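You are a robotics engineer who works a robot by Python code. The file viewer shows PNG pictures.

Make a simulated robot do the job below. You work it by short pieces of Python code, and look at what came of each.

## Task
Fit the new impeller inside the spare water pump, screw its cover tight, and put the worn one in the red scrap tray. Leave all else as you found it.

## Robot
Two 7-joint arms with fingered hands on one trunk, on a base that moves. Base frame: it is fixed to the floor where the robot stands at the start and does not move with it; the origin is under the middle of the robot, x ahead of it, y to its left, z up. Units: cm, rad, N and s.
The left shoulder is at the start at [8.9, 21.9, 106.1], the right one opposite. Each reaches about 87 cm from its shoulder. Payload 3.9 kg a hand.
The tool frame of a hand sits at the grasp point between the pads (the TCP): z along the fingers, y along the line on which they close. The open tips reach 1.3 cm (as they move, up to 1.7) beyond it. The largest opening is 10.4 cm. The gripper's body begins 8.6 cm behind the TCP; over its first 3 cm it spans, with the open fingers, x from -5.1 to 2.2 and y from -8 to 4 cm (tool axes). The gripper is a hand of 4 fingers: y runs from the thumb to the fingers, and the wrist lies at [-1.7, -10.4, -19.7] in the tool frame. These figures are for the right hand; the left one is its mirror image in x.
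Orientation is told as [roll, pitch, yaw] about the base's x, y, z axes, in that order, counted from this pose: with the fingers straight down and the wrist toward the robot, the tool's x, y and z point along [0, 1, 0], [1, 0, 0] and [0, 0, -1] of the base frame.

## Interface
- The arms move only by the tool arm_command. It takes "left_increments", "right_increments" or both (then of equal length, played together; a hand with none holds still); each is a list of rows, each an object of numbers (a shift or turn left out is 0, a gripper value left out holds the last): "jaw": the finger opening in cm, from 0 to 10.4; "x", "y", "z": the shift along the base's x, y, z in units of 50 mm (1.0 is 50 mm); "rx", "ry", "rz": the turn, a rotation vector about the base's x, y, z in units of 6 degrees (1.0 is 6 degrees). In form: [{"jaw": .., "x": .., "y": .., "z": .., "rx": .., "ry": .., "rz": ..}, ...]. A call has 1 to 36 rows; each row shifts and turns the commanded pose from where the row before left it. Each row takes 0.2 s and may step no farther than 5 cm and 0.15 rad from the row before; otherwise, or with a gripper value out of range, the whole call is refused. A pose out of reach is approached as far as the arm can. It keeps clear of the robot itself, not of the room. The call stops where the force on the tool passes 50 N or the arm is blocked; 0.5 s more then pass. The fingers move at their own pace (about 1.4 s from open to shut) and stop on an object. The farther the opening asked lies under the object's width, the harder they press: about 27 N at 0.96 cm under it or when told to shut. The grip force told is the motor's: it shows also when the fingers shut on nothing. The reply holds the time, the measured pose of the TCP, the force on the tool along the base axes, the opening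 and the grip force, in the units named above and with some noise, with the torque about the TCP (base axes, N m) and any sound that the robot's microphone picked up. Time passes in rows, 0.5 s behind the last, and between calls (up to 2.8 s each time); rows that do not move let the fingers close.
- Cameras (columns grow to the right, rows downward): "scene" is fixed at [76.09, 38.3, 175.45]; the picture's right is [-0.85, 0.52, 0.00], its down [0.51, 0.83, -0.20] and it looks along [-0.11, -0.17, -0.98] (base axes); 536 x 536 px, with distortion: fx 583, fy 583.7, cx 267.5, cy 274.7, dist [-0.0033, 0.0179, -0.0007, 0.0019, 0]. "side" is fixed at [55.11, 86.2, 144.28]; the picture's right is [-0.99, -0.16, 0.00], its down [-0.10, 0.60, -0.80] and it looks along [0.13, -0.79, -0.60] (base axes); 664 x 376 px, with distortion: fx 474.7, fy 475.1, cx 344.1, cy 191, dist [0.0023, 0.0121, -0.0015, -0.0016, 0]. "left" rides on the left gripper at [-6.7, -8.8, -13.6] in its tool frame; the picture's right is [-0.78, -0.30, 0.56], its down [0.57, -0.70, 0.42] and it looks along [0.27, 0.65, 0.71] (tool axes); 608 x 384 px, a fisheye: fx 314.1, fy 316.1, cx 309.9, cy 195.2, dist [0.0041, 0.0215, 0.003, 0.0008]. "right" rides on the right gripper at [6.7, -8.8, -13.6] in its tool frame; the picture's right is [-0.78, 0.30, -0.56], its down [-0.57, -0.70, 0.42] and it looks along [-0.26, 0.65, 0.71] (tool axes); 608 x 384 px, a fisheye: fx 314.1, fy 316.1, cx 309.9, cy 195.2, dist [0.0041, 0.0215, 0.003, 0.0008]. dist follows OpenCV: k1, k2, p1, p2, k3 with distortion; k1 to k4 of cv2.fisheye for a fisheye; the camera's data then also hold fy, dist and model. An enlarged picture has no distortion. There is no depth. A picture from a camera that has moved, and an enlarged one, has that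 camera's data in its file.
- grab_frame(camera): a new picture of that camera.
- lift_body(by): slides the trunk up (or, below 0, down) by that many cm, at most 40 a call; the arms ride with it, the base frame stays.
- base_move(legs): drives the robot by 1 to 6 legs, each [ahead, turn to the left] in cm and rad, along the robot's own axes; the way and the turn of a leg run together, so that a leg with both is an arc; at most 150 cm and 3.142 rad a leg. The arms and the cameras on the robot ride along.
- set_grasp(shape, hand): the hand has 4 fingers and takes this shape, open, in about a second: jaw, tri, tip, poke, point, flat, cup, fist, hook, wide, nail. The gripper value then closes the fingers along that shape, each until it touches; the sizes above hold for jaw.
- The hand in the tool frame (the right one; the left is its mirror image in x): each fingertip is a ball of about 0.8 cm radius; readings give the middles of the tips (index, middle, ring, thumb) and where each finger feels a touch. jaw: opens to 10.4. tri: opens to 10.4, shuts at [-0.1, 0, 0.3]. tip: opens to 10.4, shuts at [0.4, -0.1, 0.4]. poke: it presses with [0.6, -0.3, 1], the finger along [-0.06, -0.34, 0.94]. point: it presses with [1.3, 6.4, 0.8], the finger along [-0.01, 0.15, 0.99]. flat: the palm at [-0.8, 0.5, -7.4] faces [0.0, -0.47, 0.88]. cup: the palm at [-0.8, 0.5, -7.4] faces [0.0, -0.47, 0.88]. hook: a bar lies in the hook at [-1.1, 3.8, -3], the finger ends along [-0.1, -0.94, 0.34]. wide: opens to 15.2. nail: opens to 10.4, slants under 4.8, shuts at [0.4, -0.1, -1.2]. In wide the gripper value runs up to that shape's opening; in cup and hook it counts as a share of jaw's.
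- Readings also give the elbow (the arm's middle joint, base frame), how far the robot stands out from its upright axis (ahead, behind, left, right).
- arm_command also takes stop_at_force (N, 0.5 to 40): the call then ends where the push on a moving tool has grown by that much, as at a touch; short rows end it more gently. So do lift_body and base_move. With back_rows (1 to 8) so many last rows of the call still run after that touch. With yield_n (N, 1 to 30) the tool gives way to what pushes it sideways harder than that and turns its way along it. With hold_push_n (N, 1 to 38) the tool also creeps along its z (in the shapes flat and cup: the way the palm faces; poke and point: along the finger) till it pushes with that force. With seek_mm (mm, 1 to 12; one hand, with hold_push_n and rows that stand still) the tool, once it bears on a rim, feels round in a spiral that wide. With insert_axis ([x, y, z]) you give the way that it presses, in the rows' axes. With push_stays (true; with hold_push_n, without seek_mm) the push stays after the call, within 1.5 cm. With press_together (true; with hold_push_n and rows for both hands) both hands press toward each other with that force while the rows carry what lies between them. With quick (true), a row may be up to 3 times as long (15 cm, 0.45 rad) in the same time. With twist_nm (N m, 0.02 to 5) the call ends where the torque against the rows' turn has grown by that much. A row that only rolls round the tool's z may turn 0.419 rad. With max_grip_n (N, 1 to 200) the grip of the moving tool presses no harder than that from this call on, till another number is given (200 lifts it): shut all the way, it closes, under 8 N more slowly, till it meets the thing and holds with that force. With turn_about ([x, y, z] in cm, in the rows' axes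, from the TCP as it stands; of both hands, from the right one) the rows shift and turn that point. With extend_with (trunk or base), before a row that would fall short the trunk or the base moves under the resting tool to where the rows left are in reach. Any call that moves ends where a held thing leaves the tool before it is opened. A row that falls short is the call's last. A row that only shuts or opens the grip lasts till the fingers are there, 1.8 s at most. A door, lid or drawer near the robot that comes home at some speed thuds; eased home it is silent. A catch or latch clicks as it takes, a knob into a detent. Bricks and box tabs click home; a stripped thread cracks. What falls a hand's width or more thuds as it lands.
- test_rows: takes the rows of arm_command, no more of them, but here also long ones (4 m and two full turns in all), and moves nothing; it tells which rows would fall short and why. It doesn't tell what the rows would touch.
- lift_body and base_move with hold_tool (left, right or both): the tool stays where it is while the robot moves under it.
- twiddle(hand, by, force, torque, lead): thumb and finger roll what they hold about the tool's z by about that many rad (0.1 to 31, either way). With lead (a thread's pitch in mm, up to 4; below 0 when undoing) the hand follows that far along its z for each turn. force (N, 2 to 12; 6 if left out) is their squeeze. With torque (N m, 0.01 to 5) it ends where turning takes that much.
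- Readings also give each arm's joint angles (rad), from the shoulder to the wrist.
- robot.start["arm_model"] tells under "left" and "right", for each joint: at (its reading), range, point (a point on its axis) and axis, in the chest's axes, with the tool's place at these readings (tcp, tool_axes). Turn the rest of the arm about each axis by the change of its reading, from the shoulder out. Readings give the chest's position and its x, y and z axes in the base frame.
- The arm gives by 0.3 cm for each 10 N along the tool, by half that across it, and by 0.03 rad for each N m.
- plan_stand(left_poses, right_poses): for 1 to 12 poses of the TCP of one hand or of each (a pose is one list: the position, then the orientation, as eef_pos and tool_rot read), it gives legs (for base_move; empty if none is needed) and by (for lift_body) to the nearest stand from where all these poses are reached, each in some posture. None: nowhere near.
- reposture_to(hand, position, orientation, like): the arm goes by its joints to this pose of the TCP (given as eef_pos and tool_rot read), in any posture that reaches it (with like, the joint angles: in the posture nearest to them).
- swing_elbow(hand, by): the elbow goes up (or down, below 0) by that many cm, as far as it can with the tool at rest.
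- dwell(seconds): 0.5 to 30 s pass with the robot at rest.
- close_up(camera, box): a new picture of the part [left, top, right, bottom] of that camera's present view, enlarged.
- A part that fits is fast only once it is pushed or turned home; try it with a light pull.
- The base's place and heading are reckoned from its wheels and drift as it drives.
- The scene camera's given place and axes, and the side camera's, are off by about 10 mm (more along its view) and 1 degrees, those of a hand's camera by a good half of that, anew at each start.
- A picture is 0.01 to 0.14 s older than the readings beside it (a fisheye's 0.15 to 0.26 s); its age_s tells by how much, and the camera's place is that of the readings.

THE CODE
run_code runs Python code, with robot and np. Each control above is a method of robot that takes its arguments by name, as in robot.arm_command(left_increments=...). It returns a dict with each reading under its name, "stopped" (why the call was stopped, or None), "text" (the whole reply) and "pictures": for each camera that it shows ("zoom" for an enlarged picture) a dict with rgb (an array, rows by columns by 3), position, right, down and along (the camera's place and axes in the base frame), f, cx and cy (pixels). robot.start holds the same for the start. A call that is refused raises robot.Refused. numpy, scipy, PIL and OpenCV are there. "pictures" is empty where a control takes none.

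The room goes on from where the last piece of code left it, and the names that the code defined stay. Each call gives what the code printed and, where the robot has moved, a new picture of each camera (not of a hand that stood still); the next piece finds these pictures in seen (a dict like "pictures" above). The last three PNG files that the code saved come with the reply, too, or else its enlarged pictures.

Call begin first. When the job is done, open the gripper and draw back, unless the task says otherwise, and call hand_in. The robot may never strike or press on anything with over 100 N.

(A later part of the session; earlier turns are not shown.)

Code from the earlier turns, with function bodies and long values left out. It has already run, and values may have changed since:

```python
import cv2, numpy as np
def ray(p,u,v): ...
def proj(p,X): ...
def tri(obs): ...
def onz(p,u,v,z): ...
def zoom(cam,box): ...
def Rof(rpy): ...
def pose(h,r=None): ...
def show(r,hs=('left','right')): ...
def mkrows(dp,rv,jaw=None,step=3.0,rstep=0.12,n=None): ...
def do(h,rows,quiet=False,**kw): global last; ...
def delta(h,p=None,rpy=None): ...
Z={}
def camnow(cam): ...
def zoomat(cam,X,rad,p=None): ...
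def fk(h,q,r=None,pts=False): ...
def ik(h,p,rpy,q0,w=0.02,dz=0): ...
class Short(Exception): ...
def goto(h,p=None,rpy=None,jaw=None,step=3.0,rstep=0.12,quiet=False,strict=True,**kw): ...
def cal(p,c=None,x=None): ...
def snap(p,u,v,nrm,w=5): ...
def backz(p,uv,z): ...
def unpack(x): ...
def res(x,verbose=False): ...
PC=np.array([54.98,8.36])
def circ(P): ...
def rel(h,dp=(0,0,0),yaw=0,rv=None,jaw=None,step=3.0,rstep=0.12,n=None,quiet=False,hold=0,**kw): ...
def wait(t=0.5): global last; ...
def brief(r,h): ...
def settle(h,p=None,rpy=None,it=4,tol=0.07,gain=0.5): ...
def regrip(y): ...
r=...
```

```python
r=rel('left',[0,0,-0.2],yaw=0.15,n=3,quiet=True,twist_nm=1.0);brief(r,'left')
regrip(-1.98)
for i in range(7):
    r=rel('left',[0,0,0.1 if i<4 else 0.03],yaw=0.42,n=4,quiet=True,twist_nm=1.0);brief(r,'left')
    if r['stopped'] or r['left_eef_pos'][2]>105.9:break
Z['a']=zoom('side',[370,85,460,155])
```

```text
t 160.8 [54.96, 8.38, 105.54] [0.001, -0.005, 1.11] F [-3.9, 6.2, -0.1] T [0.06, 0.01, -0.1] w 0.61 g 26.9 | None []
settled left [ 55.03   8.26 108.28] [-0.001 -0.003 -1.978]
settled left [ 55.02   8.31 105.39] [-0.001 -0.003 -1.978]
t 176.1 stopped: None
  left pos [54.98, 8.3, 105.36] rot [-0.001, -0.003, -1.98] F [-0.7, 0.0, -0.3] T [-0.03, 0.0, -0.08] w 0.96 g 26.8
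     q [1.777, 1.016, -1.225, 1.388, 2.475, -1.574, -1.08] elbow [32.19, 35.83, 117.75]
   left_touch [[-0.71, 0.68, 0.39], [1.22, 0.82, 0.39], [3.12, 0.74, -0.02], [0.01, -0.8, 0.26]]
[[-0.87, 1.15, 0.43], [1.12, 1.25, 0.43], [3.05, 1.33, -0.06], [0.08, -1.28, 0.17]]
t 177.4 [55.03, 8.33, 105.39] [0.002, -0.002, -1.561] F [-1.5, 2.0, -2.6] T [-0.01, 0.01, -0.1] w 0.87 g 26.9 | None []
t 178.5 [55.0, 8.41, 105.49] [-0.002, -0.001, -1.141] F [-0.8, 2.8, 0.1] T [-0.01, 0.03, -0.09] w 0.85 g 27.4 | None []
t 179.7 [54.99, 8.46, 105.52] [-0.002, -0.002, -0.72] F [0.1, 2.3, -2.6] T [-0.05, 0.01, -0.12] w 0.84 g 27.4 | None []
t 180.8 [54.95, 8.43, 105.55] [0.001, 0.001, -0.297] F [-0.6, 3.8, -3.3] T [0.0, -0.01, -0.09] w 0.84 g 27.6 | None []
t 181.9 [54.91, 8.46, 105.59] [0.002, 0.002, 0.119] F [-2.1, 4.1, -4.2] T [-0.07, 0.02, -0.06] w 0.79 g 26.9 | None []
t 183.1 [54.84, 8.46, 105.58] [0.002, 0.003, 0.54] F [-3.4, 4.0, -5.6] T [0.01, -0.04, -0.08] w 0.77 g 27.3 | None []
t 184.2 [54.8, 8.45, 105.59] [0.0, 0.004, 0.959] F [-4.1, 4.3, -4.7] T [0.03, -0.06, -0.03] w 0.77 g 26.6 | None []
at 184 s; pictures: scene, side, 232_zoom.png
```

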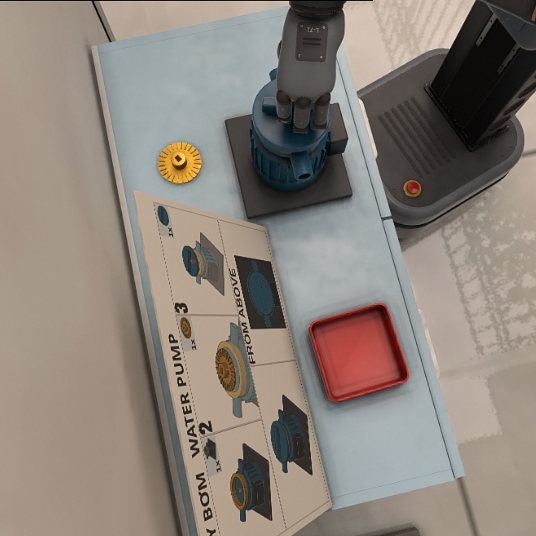

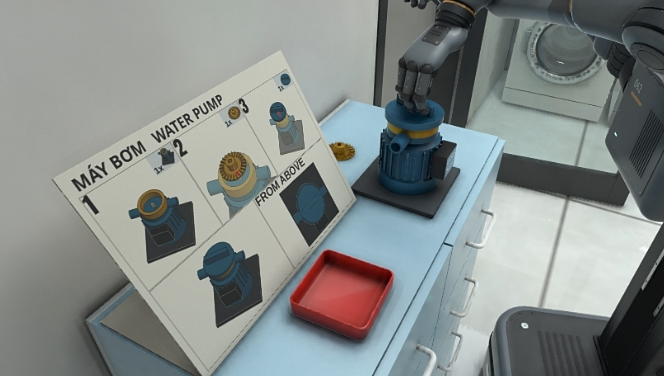

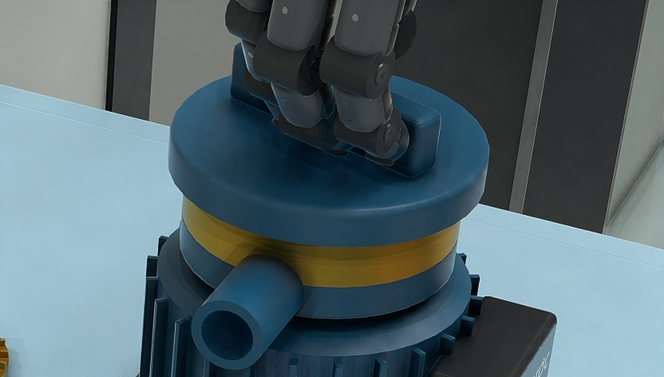

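```python
def regrip(y,z=105.5):
    r=do('left',[{'jaw':3.5},{},{}],quiet=True)
    r=rel('left',[0,0,3.0],quiet=True,step=1.5)
    y0=pose('left')[1][2]
    r=rel('left',yaw=y-y0,quiet=True,rstep=0.14)
    settle('left',[*PC,z+3],[0,0,y],it=2)
    r=rel('left',[0,0,-2.95],step=0.5,quiet=True,stop_at_force=5)
    if r['stopped']: raise Short('touch')
    settle('left',[*PC,z],[0,0,y])
    r=do('left',[{'jaw':0.0},{},{}],quiet=True);print(r['left_fingertips'])
r=rel('left',[0,0,-0.3],yaw=0.15,n=3,quiet=True,twist_nm=1.0);brief(r,'left')
regrip(-1.98,105.55)
for i in range(7):
    r=rel('left',[0,0,0.15 if i<3 else 0.03],yaw=0.42,n=4,quiet=True,twist_nm=1.0);brief(r,'left')
    if r['stopped'] or r['left_eef_pos'][2]>106.0:break
Z['a']=zoom('side',[370,85,460,155])
```

```text
t 185.1 [54.82, 8.41, 105.62] [-0.004, 0.002, 1.112] F [-4.3, 6.0, -0.6] T [0.05, -0.02, -0.08] w 0.77 g 27.0 | None []
settled left [ 54.9    8.4  108.57] [ 0.001 -0.002 -1.984]
settled left [ 54.92   8.38 105.54] [-0.001 -0.002 -1.984]
[[-0.81, 1.11, 0.47], [1.13, 1.2, 0.39], [3.07, 1.34, 0.09], [0.01, -1.22, 0.25]]
t 201.4 [54.94, 8.2, 105.63] [-0.006, -0.005, -1.569] F [-1.1, -2.7, -3.6] T [-0.06, 0.01, -0.06] w 0.66 g 27.0 | None []
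t 202.6 [54.98, 8.24, 105.64] [0.0, -0.003, -1.143] F [-0.7, -1.0, -6.8] T [-0.07, 0.02, -0.08] w 0.6 g 26.7 | None []
t 204.0 [54.87, 8.5, 105.79] [-0.002, -0.002, -0.727] F [-0.5, -0.5, -10.4] T [-0.11, -0.01, -0.04] w 0.64 g 27.1 | None []
t 205.1 [54.87, 8.55, 105.82] [-0.001, 0.0, -0.302] F [-0.9, 0.1, -10.5] T [-0.07, -0.03, -0.04] w 0.63 g 27.0 | None []
t 206.2 [55.03, 8.45, 105.81] [0.002, -0.004, 0.118] F [-1.9, 1.3, -10.0] T [-0.04, -0.03, -0.11] w 0.6 g 27.2 | None []
t 207.5 [55.0, 8.47, 105.84] [0.001, -0.006, 0.539] F [-2.5, 2.4, -10.2] T [0.0, -0.09, -0.07] w 0.53 g 26.9 | None []
t 208.6 [55.04, 8.58, 105.74] [-0.003, -0.003, 0.96] F [-3.3, 3.9, -11.6] T [0.04, -0.07, -0.09] w 0.52 g 26.9 | None []
at 209 s; pictures: scene, side, 252_zoom.png
```

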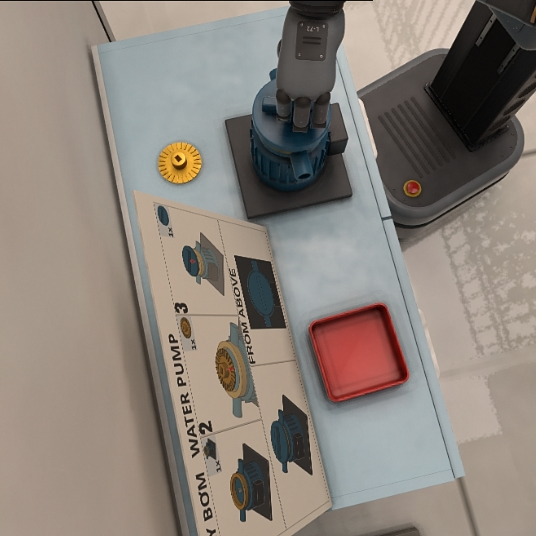

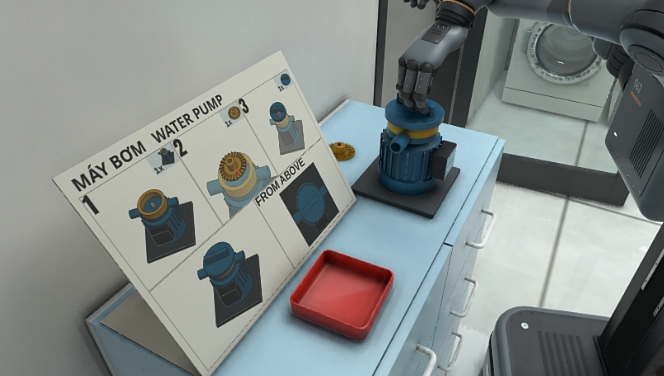

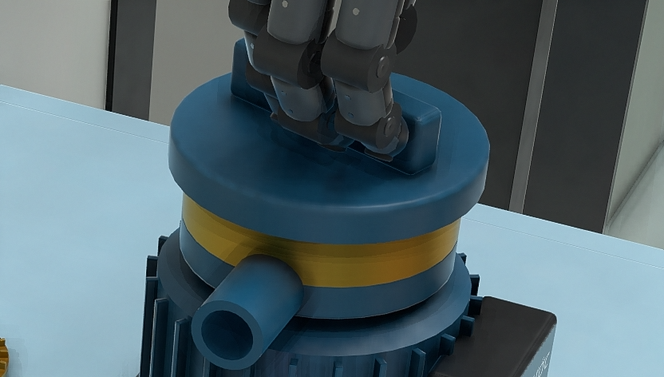

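```python
r=rel('left',[0,0,-0.5],yaw=0.15,n=3,quiet=True,twist_nm=1.0);brief(r,'left')
regrip(-1.98,105.6)
for i in range(7):
    r=rel('left',[0,0,0.1 if i<3 else 0.02],yaw=0.42,n=4,quiet=True,twist_nm=1.0);brief(r,'left')
    if r['stopped'] or r['left_eef_pos'][2]>106.1:break
Z['a']=zoom('side',[370,85,460,155])
```

```text
t 209.5 [55.03, 8.58, 105.71] [-0.002, -0.006, 1.105] F [-3.4, 3.5, -5.4] T [0.04, -0.02, -0.09] w 0.52 g 26.9 | None []
settled left [ 54.94   8.27 108.58] [-0.004 -0.003 -1.977]
settled left [ 54.95   8.35 105.56] [ 0.     0.004 -1.983]
[[-0.76, 0.99, 0.44], [1.06, 1.2, 0.34], [3.12, 1.36, -0.04], [0.02, -1.27, 0.19]]
t 228.0 [54.94, 8.28, 105.58] [0.0, 0.002, -1.565] F [-0.5, -0.4, 1.3] T [-0.04, -0.03, -0.1] w 0.74 g 26.9 | None []
t 229.1 [54.94, 8.28, 105.64] [-0.008, 0.0, -1.144] F [-0.3, 0.2, -1.6] T [-0.01, -0.04, -0.06] w 0.72 g 26.7 | None []
t 230.2 [54.98, 8.29, 105.57] [-0.005, 0.001, -0.727] F [1.6, -1.0, -1.4] T [0.01, -0.05, -0.02] w 0.72 g 26.8 | None []
t 231.3 [55.01, 8.34, 105.61] [-0.001, 0.003, -0.305] F [1.2, -1.1, -4.1] T [-0.02, 0.0, -0.07] w 0.71 g 26.5 | None []
t 232.4 [55.04, 8.45, 105.68] [0.002, 0.002, 0.123] F [0.2, -0.4, -2.7] T [0.01, 0.0, 0.02] w 0.69 g 27.3 | None []
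t 233.5 [54.83, 8.46, 105.64] [-0.003, 0.0, 0.543] F [1.4, 1.3, -2.4] T [0.04, -0.01, 0.01] w 0.69 g 26.9 | None []
t 234.7 [54.91, 8.46, 105.74] [-0.003, -0.001, 0.96] F [-0.5, 2.3, -2.8] T [0.0, -0.03, -0.03] w 0.69 g 27.0 | None []
at 235 s; pictures: scene, side, 276_zoom.png
```

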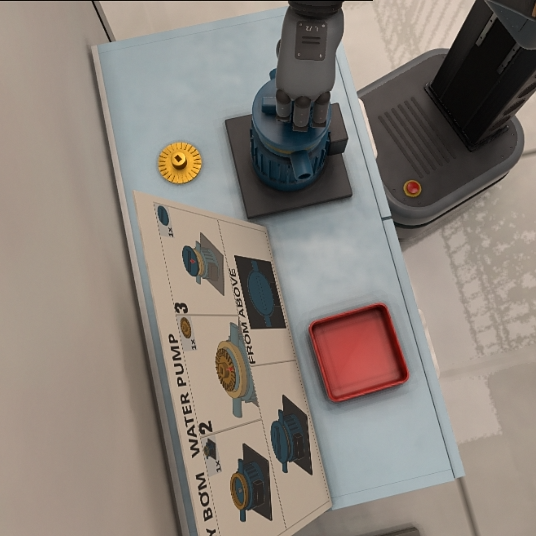

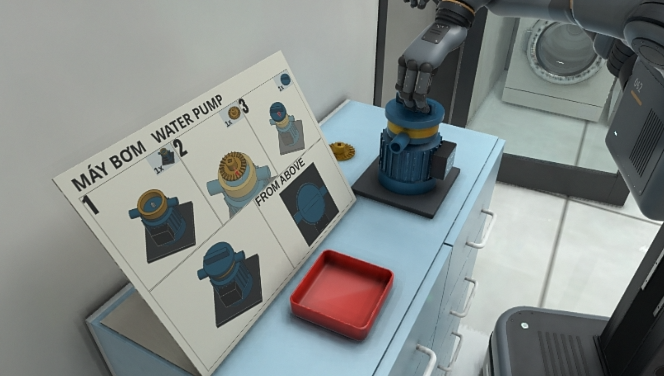

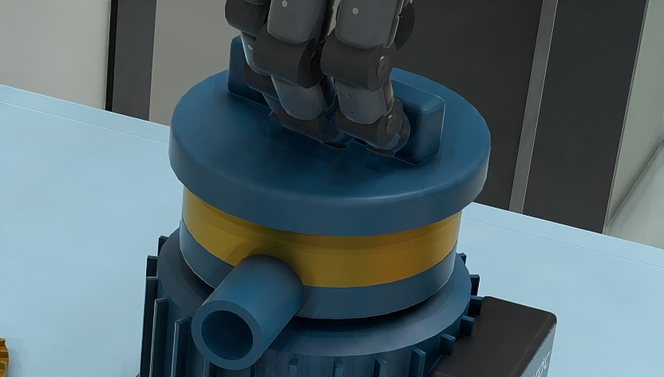

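```python
r=rel('left',[0,0,2.5],n=12,quiet=True,stop_at_force=7);brief(r,'left')
if not r['stopped']:
    r=rel('left',[0,0,3],n=4,quiet=True,hold=3);brief(r,'left');print(r.get('left_mean force'))
Z['a']=zoom('side',[360,55,470,165])
```

```text
t 237.4 [55.0, 8.45, 108.3] [-0.005, 0.002, 0.955] F [0.5, 1.2, -3.3] T [0.02, 0.0, 0.03] w 0.69 g 27.1 | None []
t 238.9 [55.04, 8.29, 111.4] [-0.001, 0.003, 0.958] F [-0.4, -0.1, -2.6] T [-0.01, -0.01, -0.03] w 0.69 g 27.3 | None []
[0.1, 0.26, -3.19]
at 239 s; pictures: scene, left, side, 280_zoom.png
```

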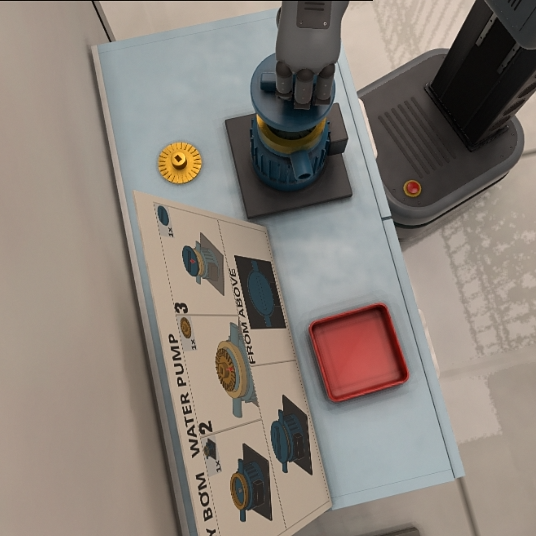

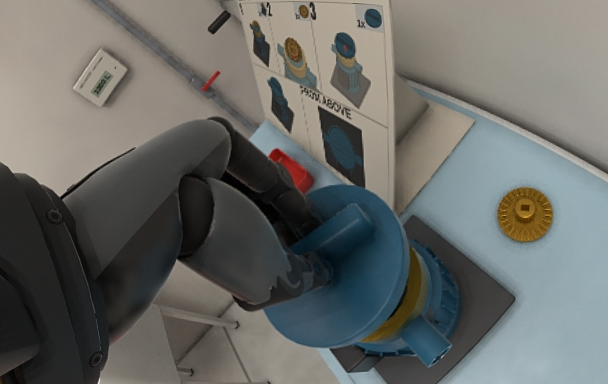

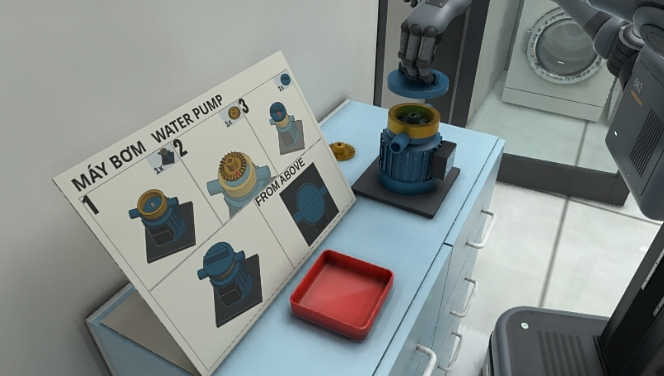

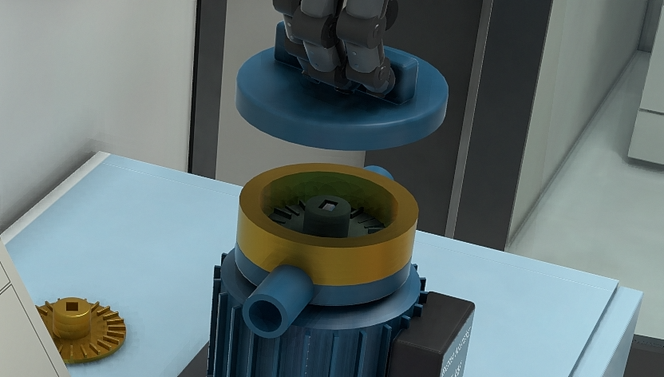

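```python
r=goto('left',[55.5,16,112],[0,0,0.3],quiet=True,step=2,rstep=0.1)
r=goto('left',[56.3,26.5,110],[0,0,-0.33],quiet=True,step=2,rstep=0.1);show(r,['left'])
r=robot.swing_elbow(hand='left',by=-8);last=r;show(r,['left'])
r=goto('left',[56.3,26.5,94],[0,0,-0.33],step=2,stop_at_force=8)
r=rel('left',[0,0,-4],step=0.2,stop_at_force=4)
Z['a']=zoom('side',[320,140,460,290])
```

```text
t 242.8 stopped: None
  left pos [56.26, 26.46, 110.05] rot [0.002, 0.001, -0.331] F [0.4, 0.6, -3.1] T [-0.01, -0.03, -0.02] w 0.62 g 27.2
     q [2.122, 1.662, -1.651, 1.953, 1.859, -1.162, 0.41] elbow [16.54, 46.63, 120.05]
   left_touch [[-0.77, 0.48, 0.36], [1.1, 0.62, 0.32], [2.96, 0.63, 0.05], [0.03, -0.83, 0.3]]
t 244.5 stopped: None
  left pos [56.42, 26.53, 109.92] rot [0.0, 0.001, -0.33] F [-0.2, 0.0, -2.5] T [0.0, -0.02, -0.01] w 0.62 g 26.4
     q [1.262, 1.536, -0.644, 1.943, 1.67, -1.41, 0.463] elbow [20.56, 48.0, 113.31]
   left_touch [[-0.76, 0.57, 0.41], [1.14, 0.5, 0.46], [3.07, 0.57, 0.07], [-0.08, -0.84, 0.29]]
t 251.5 stopped: None
  left pos [56.06, 26.43, 94.12] rot [0.0, 0.001, -0.33] F [0.4, -0.4, -2.7] T [0.0, -0.01, -0.01] w 0.62 g 27.2
     q [0.909, 1.646, -0.74, 2.176, 1.45, -1.019, 0.557] elbow [16.58, 49.69, 110.7]
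   left_touch [[-0.82, 0.55, 0.41], [1.11, 0.51, 0.39], [2.96, 0.51, -0.06], [0.02, -0.78, 0.35]]
t 256.1 stopped: stopped in row 20 (left hand): the force on the tool changed by as much as was asked; the commanded pose now lies on the row's line, as far along as the tool got
  left pos [55.94, 26.42, 90.63] rot [0.0, 0.001, -0.33] F [-0.1, 0.0, -1.9] T [0.02, 0.0, 0.02] w 0.62 g 26.8
     q [0.846, 1.63, -0.775, 2.189, 1.363, -0.955, 0.585] elbow [16.72, 49.6, 109.79]
   left_touch [[-0.82, 0.57, 0.44], [1.1, 0.49, 0.32], [3.0, 0.45, -0.05], [-0.04, -0.87, 0.31]]
at 256 s; pictures: scene, left, side, 287_zoom.png
```

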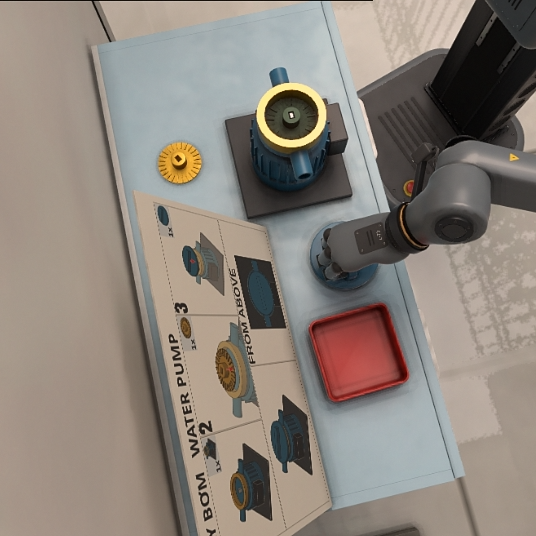

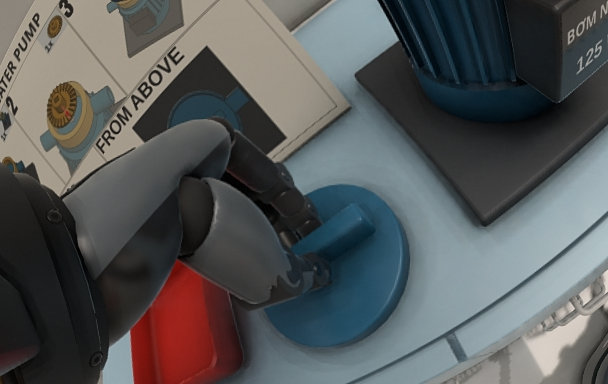

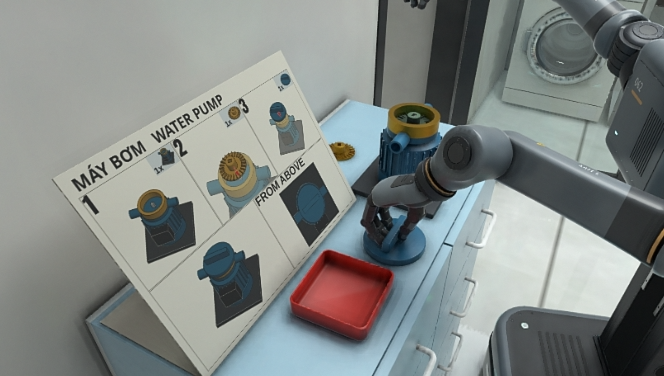

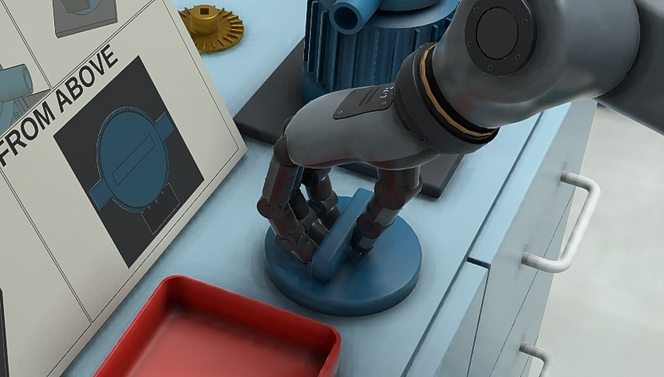

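```python
r=rel('left',[0,0,-0.1],n=1,hold=2,quiet=True);brief(r,'left')
COVER_POSE=pose('left');print(COVER_POSE)
r=do('left',[{'jaw':2},{'jaw':4},{},{}],quiet=True)
r=rel('left',[0,0,6],step=1.5,quiet=True)
r=goto('left',[56,26,114],[0,0,-0.33],quiet=True)
r=goto('left',[59,13,112],[0,0,-0.5],jaw=8,quiet=True)
wait(0.5)
Z['w1']=zoomat('left',[*PC,102],5)
Z['w2']=zoom('side',[385,95,445,140]);Z['w2']['cam']='side'
```

```text
t 256.7 [55.93, 26.4, 90.62] [0.0, 0.001, -0.33] F [0.9, 1.5, 0.4] T [0.0, -0.02, -0.01] w 0.62 g 26.8 | None []
(array([55.93, 26.4 , 90.62]), array([ 0.   ,  0.001, -0.33 ]))
at 264 s; pictures: scene, left, side, 296_zoom.png, 297_zoom.png
```

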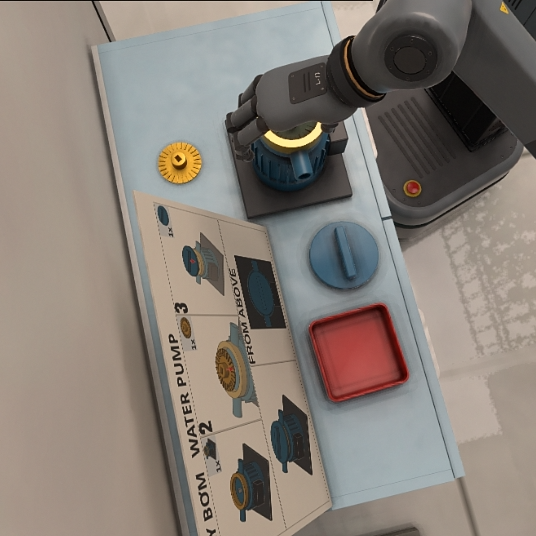

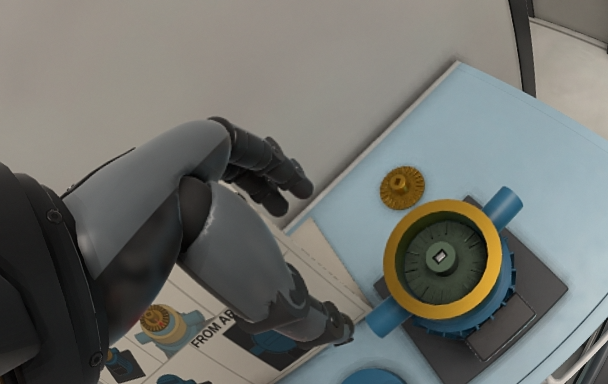

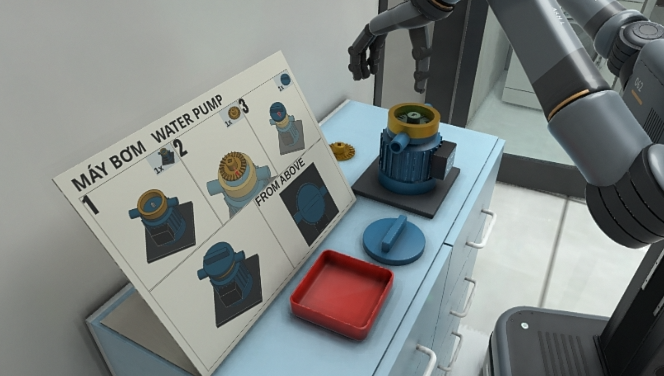

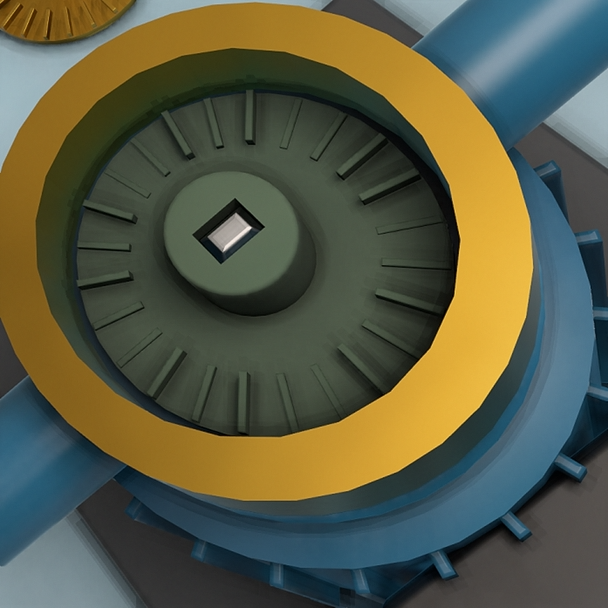

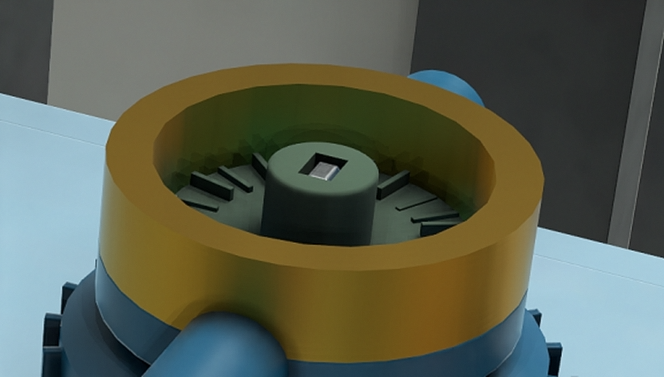

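```python
a=cal(Z['w1']);b=cal(Z['w2'])
ca=[(234,198),(264,229),(222,264),(193,234)];cb=[(317,153),(349,159),(332,181),(299,174)]
W=[]
for u,v in zip(ca,cb):
    X,e=tri([(a,*u),(b,*v)]);W.append(X);print(X,e)
W=np.array(W);print(W.mean(0))
def rect(P):
    d1=(P[1]-P[0]+P[2]-P[3])[:2]/2;d2=(P[3]-P[0]+P[2]-P[1])[:2]/2
    return P.mean(0),np.linalg.norm(d1),np.arctan2(d1[1],d1[0]),np.linalg.norm(d2),np.arctan2(d2[1],d2[0])
zt=W.mean(0)[2];print(rect(backz(a,ca,zt)))
for z in (102.4,102.7,103.0,103.3):
    print(z,circ(backz(a,[(36,245),(458,240),(245,48),(250,436)],z)),circ(backz(b,[(153,155),(496,175),(300,84),(350,246)],z)),circ(backz(b,[(105,150),(544,180),(300,63),(360,270)],z)))
r=robot.set_grasp(shape='tip',hand='left');last=r
for j in (6,4.5,3.5,2.3):
    r=do('left',[{'jaw':j},{},{}],quiet=True);print(j,r['left_width'],r['left_fingertips'])
r=robot.set_grasp(shape='tri',hand='left');last=r
for j in (6,4.5,3.5,2.3):
    r=do('left',[{'jaw':j},{},{}],quiet=True);print(j,r['left_width'],r['left_fingertips'])
Z['a']=zoom('side',[330,10,450,110])
```

```text
[ 55.141   7.8   102.981] [0.04, 0.04]
[ 54.419   8.075 103.033] [0.02, 0.02]
[ 54.747   9.011 102.969] [0.03, 0.03]
[ 55.47    8.766 102.944] [0.04, 0.04]
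[ 54.944   8.413 102.982]
(array([ 54.976,   8.406, 102.982]), np.float64(0.7730990691133863), np.float64(2.7998754009072817), np.float64(1.0088877426968665), np.float64(1.2531078390452526))
102.4 (array([55.223,  8.291]), np.float64(3.779377958338588)) (array([54.932,  7.124]), np.float64(3.7354825997312946)) (array([54.942,  7.115]), np.float64(4.776050441305959))
102.7 (array([55.121,  8.333]), np.float64(3.731355210029665)) (array([54.933,  7.698]), np.float64(3.708417491536213)) (array([54.944,  7.689]), np.float64(4.741445991014537))
103.0 (array([55.018,  8.376]), np.float64(3.6833324617212613)) (array([54.935,  8.271]), np.float64(3.6813523833423143)) (array([54.945,  8.262]), np.float64(4.70684154072368))
103.3 (array([54.916,  8.419]), np.float64(3.6353097134126537)) (array([54.936,  8.845]), np.float64(3.6542872751475324)) (array([54.947,  8.836]), np.float64(4.67223709043232))
6 5.92 [[-1.05, 3.81, 0.41], [1.07, -0.32, -4.62], [3.01, -0.67, -5.34], [0.07, -3.92, 0.27]]
4.5 4.44 [[-0.87, 2.88, 0.42], [1.1, -0.31, -4.52], [3.01, -0.67, -5.34], [0.0, -3.1, 0.27]]
3.5 3.4 [[-0.87, 2.56, 0.4], [1.09, -0.32, -4.58], [3.01, -0.67, -5.34], [-0.08, -2.61, 0.3]]
2.3 2.14 [[-0.81, 1.84, 0.37], [1.09, -0.32, -4.58], [3.01, -0.67, -5.34], [-0.04, -2.09, 0.31]]
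6 5.98 [[-1.01, 3.78, 0.36], [1.15, 3.84, 0.43], [3.01, -0.67, -5.34], [-0.04, -3.76, 0.27]]
4.5 4.47 [[-1.0, 3.18, 0.46], [1.09, 3.04, 0.44], [3.01, -0.67, -5.34], [0.06, -3.14, 0.26]]
3.5 3.49 [[-0.87, 2.45, 0.41], [1.09, 2.52, 0.42], [3.01, -0.67, -5.34], [0.05, -2.68, 0.24]]
2.3 2.09 [[-0.83, 1.93, 0.45], [1.13, 1.98, 0.38], [3.01, -0.67, -5.34], [0.02, -1.9, 0.22]]
at 277 s; pictures: scene, left, side, 309_zoom.png
```

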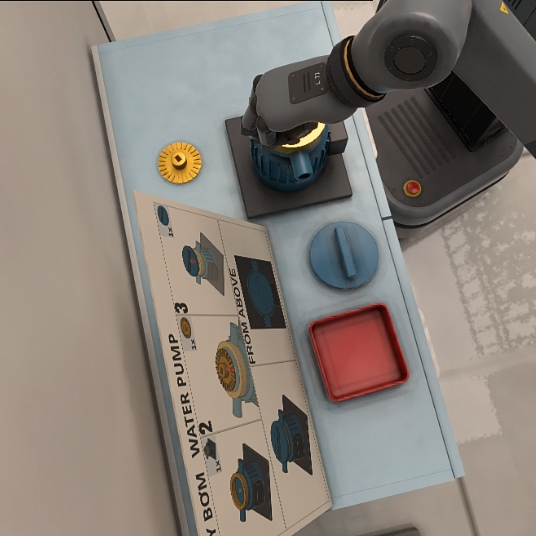

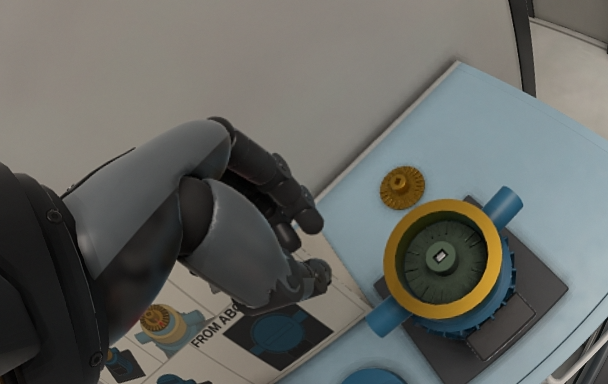

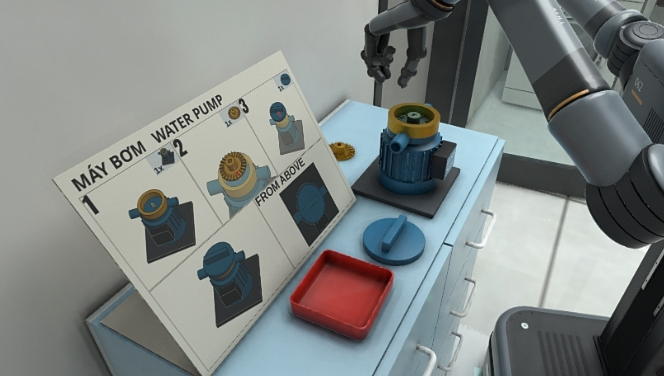

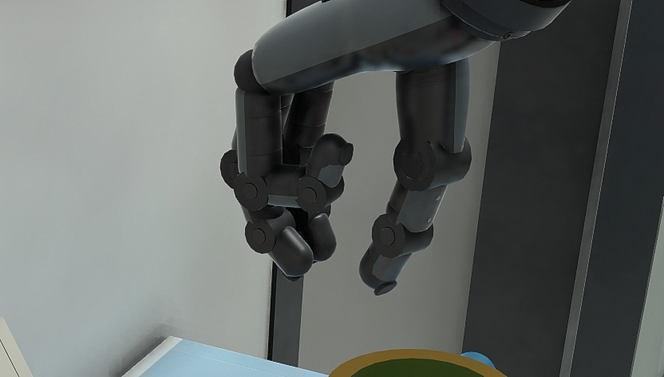

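```python
SC=np.array([54.97,8.37]);SANG=1.246
def tcp_for(h,hub,yaw,off=(0.1,0.135)):
    Rm=Rof([0,0,yaw]);o=np.array([off[0]*(1 if h=='left' else -1),off[1],0])
    return np.array(hub)[:2]-(Rm@o)[:2]
y=-0.33;T=tcp_for('left',SC,y)
r=goto('left',[*T,107],[0,0,y],jaw=2.75,quiet=True,step=2)
r=rel('left',[0,0,-2.2],step=0.6,quiet=True,hold=1)
settle('left',[*T,104.8],[0,0,y]);print(last['left_fingertips'],last['left_width'])
Z['a']=zoom('side',[385,85,445,135])
r=rel('left',[0,0,-1.85],step=0.15,stop_at_force=2.5);print(r['left_fingertips'])
Z['b']=zoom('side',[385,85,445,135])
Z['c']=zoomat('left',[*PC,102],4)
```

```text
settled left [ 54.78   8.28 104.82] [-0.001  0.002 -0.334]
[[-0.94, 2.15, 0.42], [1.18, 2.03, 0.43], [3.01, -0.67, -5.34], [-0.05, -2.22, 0.31]] 2.55
t 284.1 stopped: stopped in row 11 (left hand): the force on the tool changed by as much as was asked; the commanded pose now lies on the row's line, as far along as the tool got
  left pos [54.7, 8.38, 103.48] rot [-0.001, 0.0, -0.334] F [-0.5, 0.9, 0.6] T [-0.02, -0.03, 0.01] w 2.55 g 0.1
     q [1.354, 1.159, -0.831, 2.136, 1.332, -1.461, 0.939] elbow [29.76, 41.97, 110.36]
   left_touch [None, [1.15, 3.71, 0.33], None, None]
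[[-0.94, 2.15, 0.42], [1.18, 2.03, 0.43], [3.01, -0.67, -5.34], [-0.05, -2.22, 0.31]]
at 284 s; pictures: scene, left, side, 316_zoom.png, 318_zoom.png, 320_zoom.png
```

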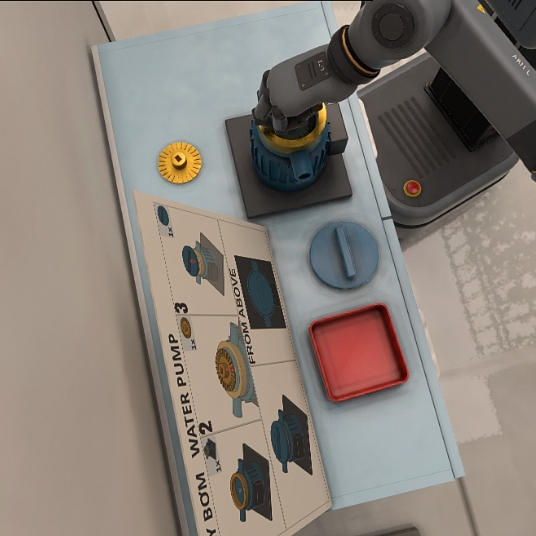

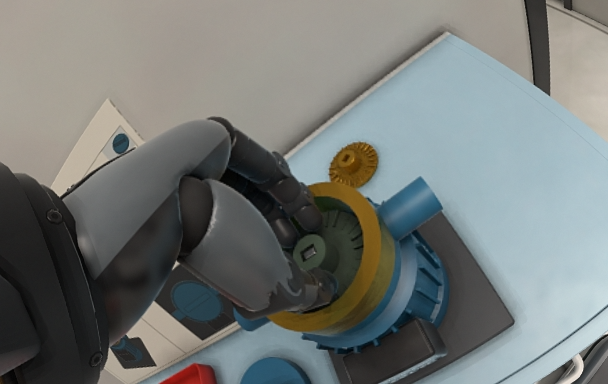

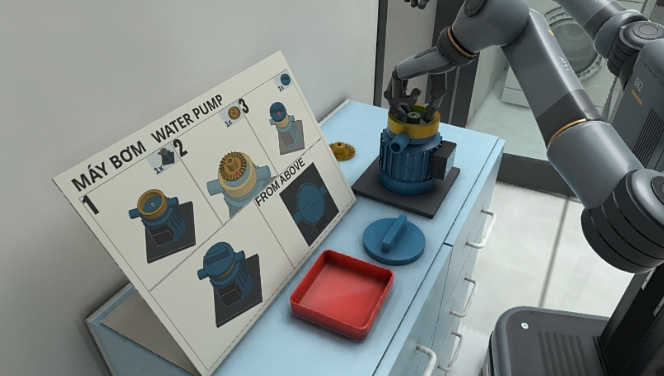

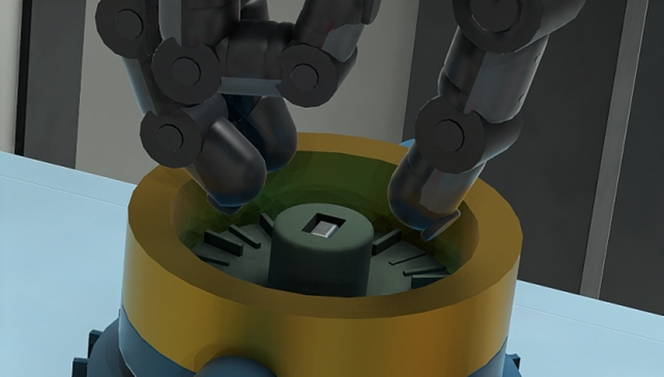

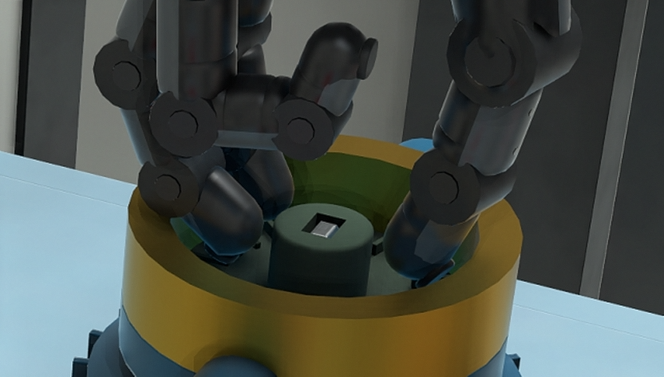

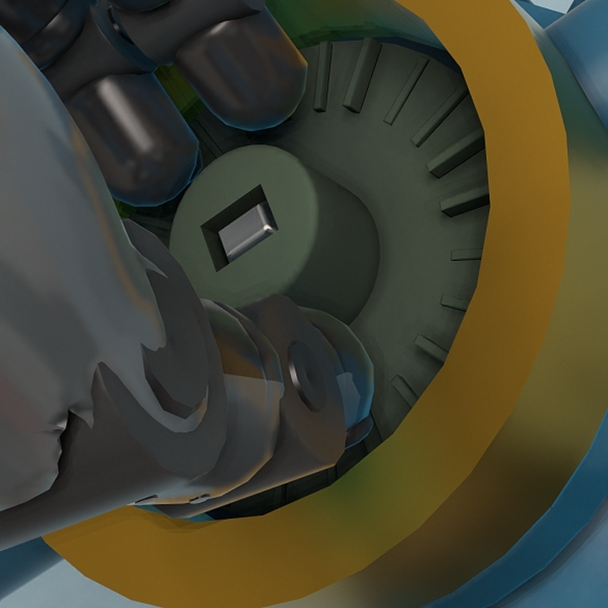

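```python
r=do('left',[{'jaw':2.1},{},{}]);print(r['left_fingertips'])
r=rel('left',[0,0,-0.55],step=0.1,stop_at_force=3);print(r['left_fingertips'])
Z['b']=zoom('side',[385,85,445,135])
Z['c']=zoomat('left',[*PC,102],4)
```

```text
t 285.4 stopped: None
  left pos [54.71, 8.38, 103.49] rot [-0.001, 0.002, -0.336] F [0.4, 0.2, 0.0] T [-0.01, 0.05, -0.02] w 2.13 g 2.1
     q [1.354, 1.157, -0.831, 2.135, 1.332, -1.463, 0.939] elbow [29.76, 41.97, 110.36]
   left_touch [[-0.75, 1.15, 0.38], [1.07, 1.11, 0.35], None, [0.01, -1.05, 0.38]]
[[-0.86, 1.81, 0.35], [1.03, 1.75, 0.33], [2.99, -0.54, -6.2], [-0.02, -1.74, 0.25]]
t 287.0 stopped: stopped in row 5 (left hand): the force on the tool changed by as much as was asked; the commanded pose now lies on the row's line, as far along as the tool got
  left pos [54.72, 8.22, 103.38] rot [-0.001, 0.0, -0.336] F [-0.5, 0.6, 0.8] T [0.01, -0.02, -0.03] w 2.03 g 0.5
     q [1.353, 1.157, -0.833, 2.136, 1.328, -1.461, 0.941] elbow [29.53, 42.1, 110.21]
   left_touch [[-0.8, 1.13, 0.46], [1.23, 3.69, 0.15], None, [-0.03, -1.02, 0.36]]
[[-0.86, 1.81, 0.35], [1.03, 1.75, 0.33], [3.06, -0.68, -5.58], [0.02, -1.82, 0.34]]
at 287 s; pictures: scene, left, side, 324_zoom.png, 326_zoom.png
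```

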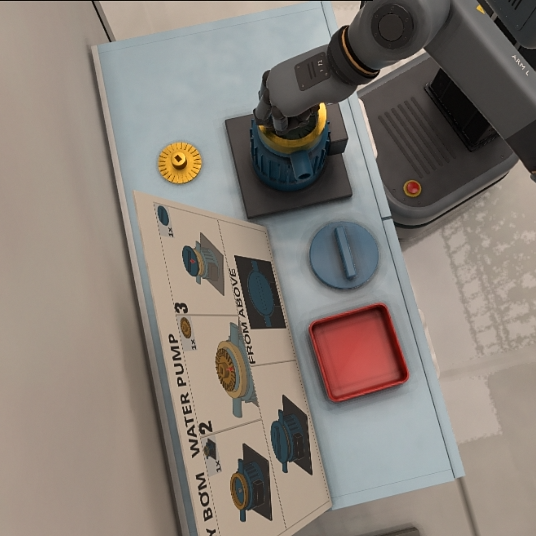

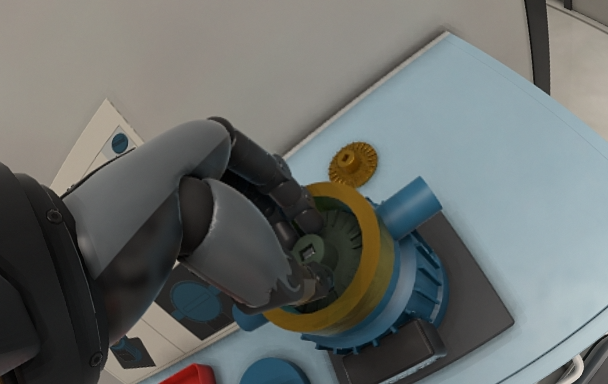

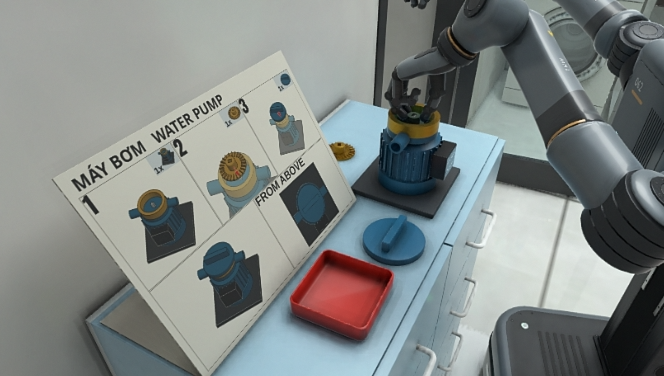

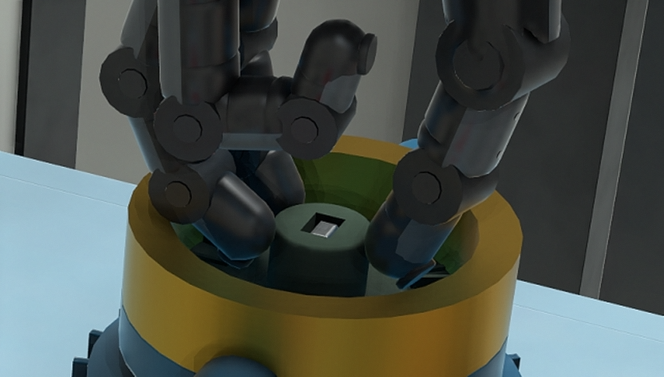

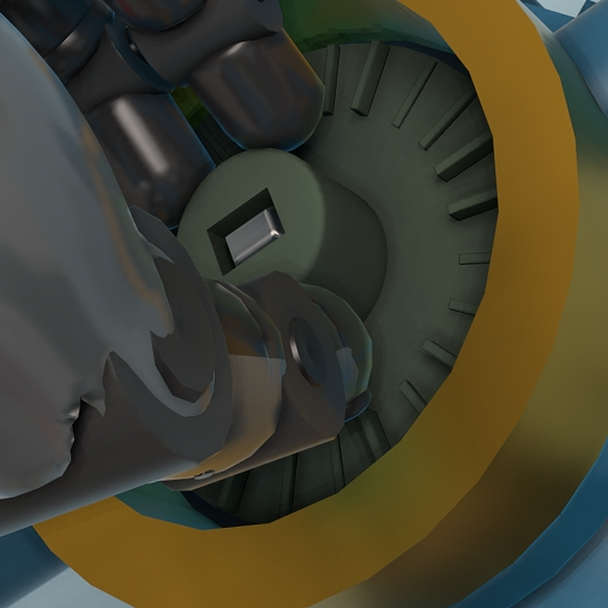

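```python
xa=Rof([0,0,-0.335])[:,0]
r=rel('left',[0.03,0.03,0.05],rv=-xa*0.105,n=5,stop_at_force=4);print(r['left_fingertips'])
r=rel('left',[0,0,-0.7],step=0.1,stop_at_force=4);print(r['left_fingertips'])
def tips(h,r=None):
    r=r or last;p,e=pose(h,r);return p+np.array(r[h+'_fingertips'])@Rof(e).T
print(tips('left'))
Z['b']=zoom('side',[385,85,445,135])
Z['c']=zoomat('left',[*PC,102],4)
```

```text
t 288.3 stopped: None
  left pos [54.88, 8.37, 103.5] rot [-0.003, -0.102, -0.333] F [-0.5, 0.0, -0.2] T [-0.01, -0.01, 0.04] w 1.91 g 0.1
     q [1.297, 1.208, -0.815, 2.218, 1.234, -1.381, 0.981] elbow [28.48, 43.44, 109.81]
   left_touch [[-0.82, 1.14, 0.49], None, None, [0.02, -0.99, 0.4]]
[[-0.86, 1.81, 0.35], [1.03, 1.75, 0.33], [3.06, -0.68, -5.58], [0.02, -1.82, 0.34]]
t 290.3 stopped: stopped in row 7 (left hand): the force on the tool changed by as much as was asked; the commanded pose now lies on the row's line, as far along as the tool got
  left pos [54.67, 8.36, 102.98] rot [-0.003, -0.1, -0.333] F [1.0, -0.2, 1.4] T [-0.01, 0.04, -0.03] w 1.96 g 0.0
     q [1.288, 1.208, -0.819, 2.222, 1.225, -1.377, 0.984] elbow [28.2, 43.54, 109.43]
   left_touch [[-0.84, 1.1, 0.38], [1.09, 1.05, 0.27], None, [-0.07, -1.6, 0.73]]
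[[-0.86, 1.81, 0.35], [1.03, 1.75, 0.33], [3.06, -0.68, -5.58], [-0.02, -1.67, 0.31]]
[[ 56.123   6.946 102.815]
 [ 56.683   8.752 102.823]
 [ 54.511  11.671 108.455]
 [ 53.122   8.873 102.505]]
at 290 s; pictures: scene, left, side, 330_zoom.png, 332_zoom.png
```

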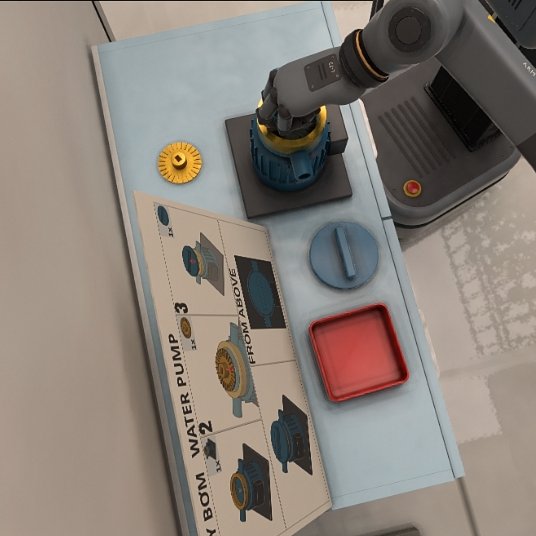

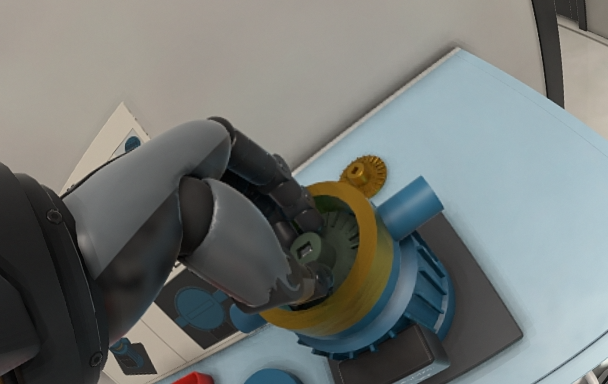

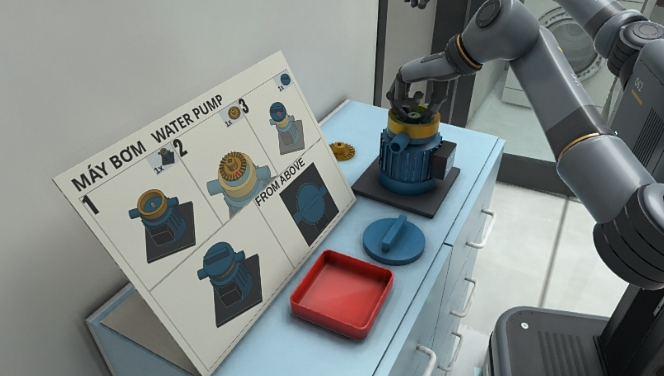

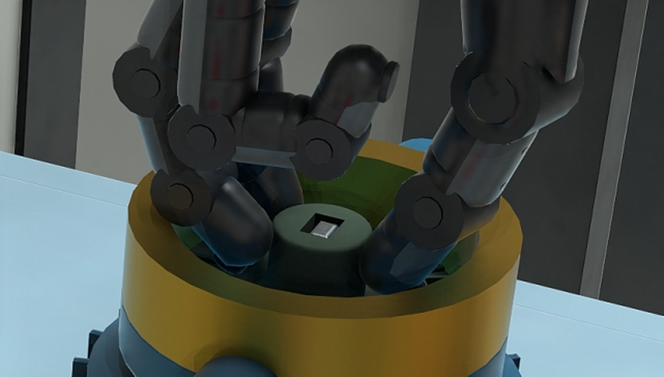

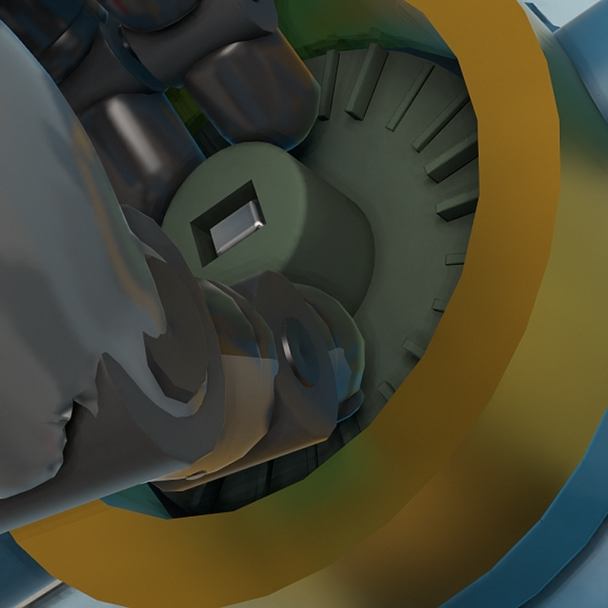

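```python
r=do('left',[{'jaw':0.0},{},{},{}],max_grip_n=12);print(r['left_fingertips']);print(tips('left'))
r=rel('left',[0,0,1.0],n=8,stop_at_force=8);print(r['left_fingertips'])
Z['b']=zoom('side',[385,85,445,135])
Z['c']=zoomat('left',[*PC,103],4)
```

```text
t 291.6 stopped: None
  left pos [54.75, 8.38, 102.93] rot [-0.003, -0.1, -0.335] F [-0.1, 1.0, -0.6] T [0.01, 0.03, -0.02] w 2.0 g 12.3
     q [1.286, 1.208, -0.819, 2.224, 1.225, -1.375, 0.984] elbow [28.2, 43.54, 109.43]
   left_touch [[-0.77, 0.97, 0.25], [1.07, 1.09, 0.28], None, [0.01, -0.96, 0.32]]
[[-0.86, 1.68, 0.28], [1.1, 1.67, 0.27], [2.98, -0.63, -6.21], [0.03, -1.64, 0.18]]
[[ 56.072   7.008 102.822]
 [ 56.706   8.863 102.825]
 [ 54.559  11.622 109.037]
 [ 53.236   8.938 102.587]]
t 293.5 stopped: None
  left pos [54.8, 8.48, 103.95] rot [-0.003, -0.1, -0.333] F [-0.1, -0.2, -1.6] T [0.04, 0.02, 0.01] w 1.96 g 12.2
     q [1.304, 1.204, -0.806, 2.21, 1.246, -1.391, 0.976] elbow [28.43, 43.61, 110.03]
   left_touch [[-0.81, 1.11, 0.28], [1.0, 1.05, 0.27], None, [-0.1, -1.06, 0.28]]
[[-0.77, 1.64, 0.27], [1.07, 1.66, 0.37], [2.94, -0.45, -6.42], [0.03, -1.64, 0.18]]
at 293 s; pictures: scene, left, side, 336_zoom.png, 338_zoom.png
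```

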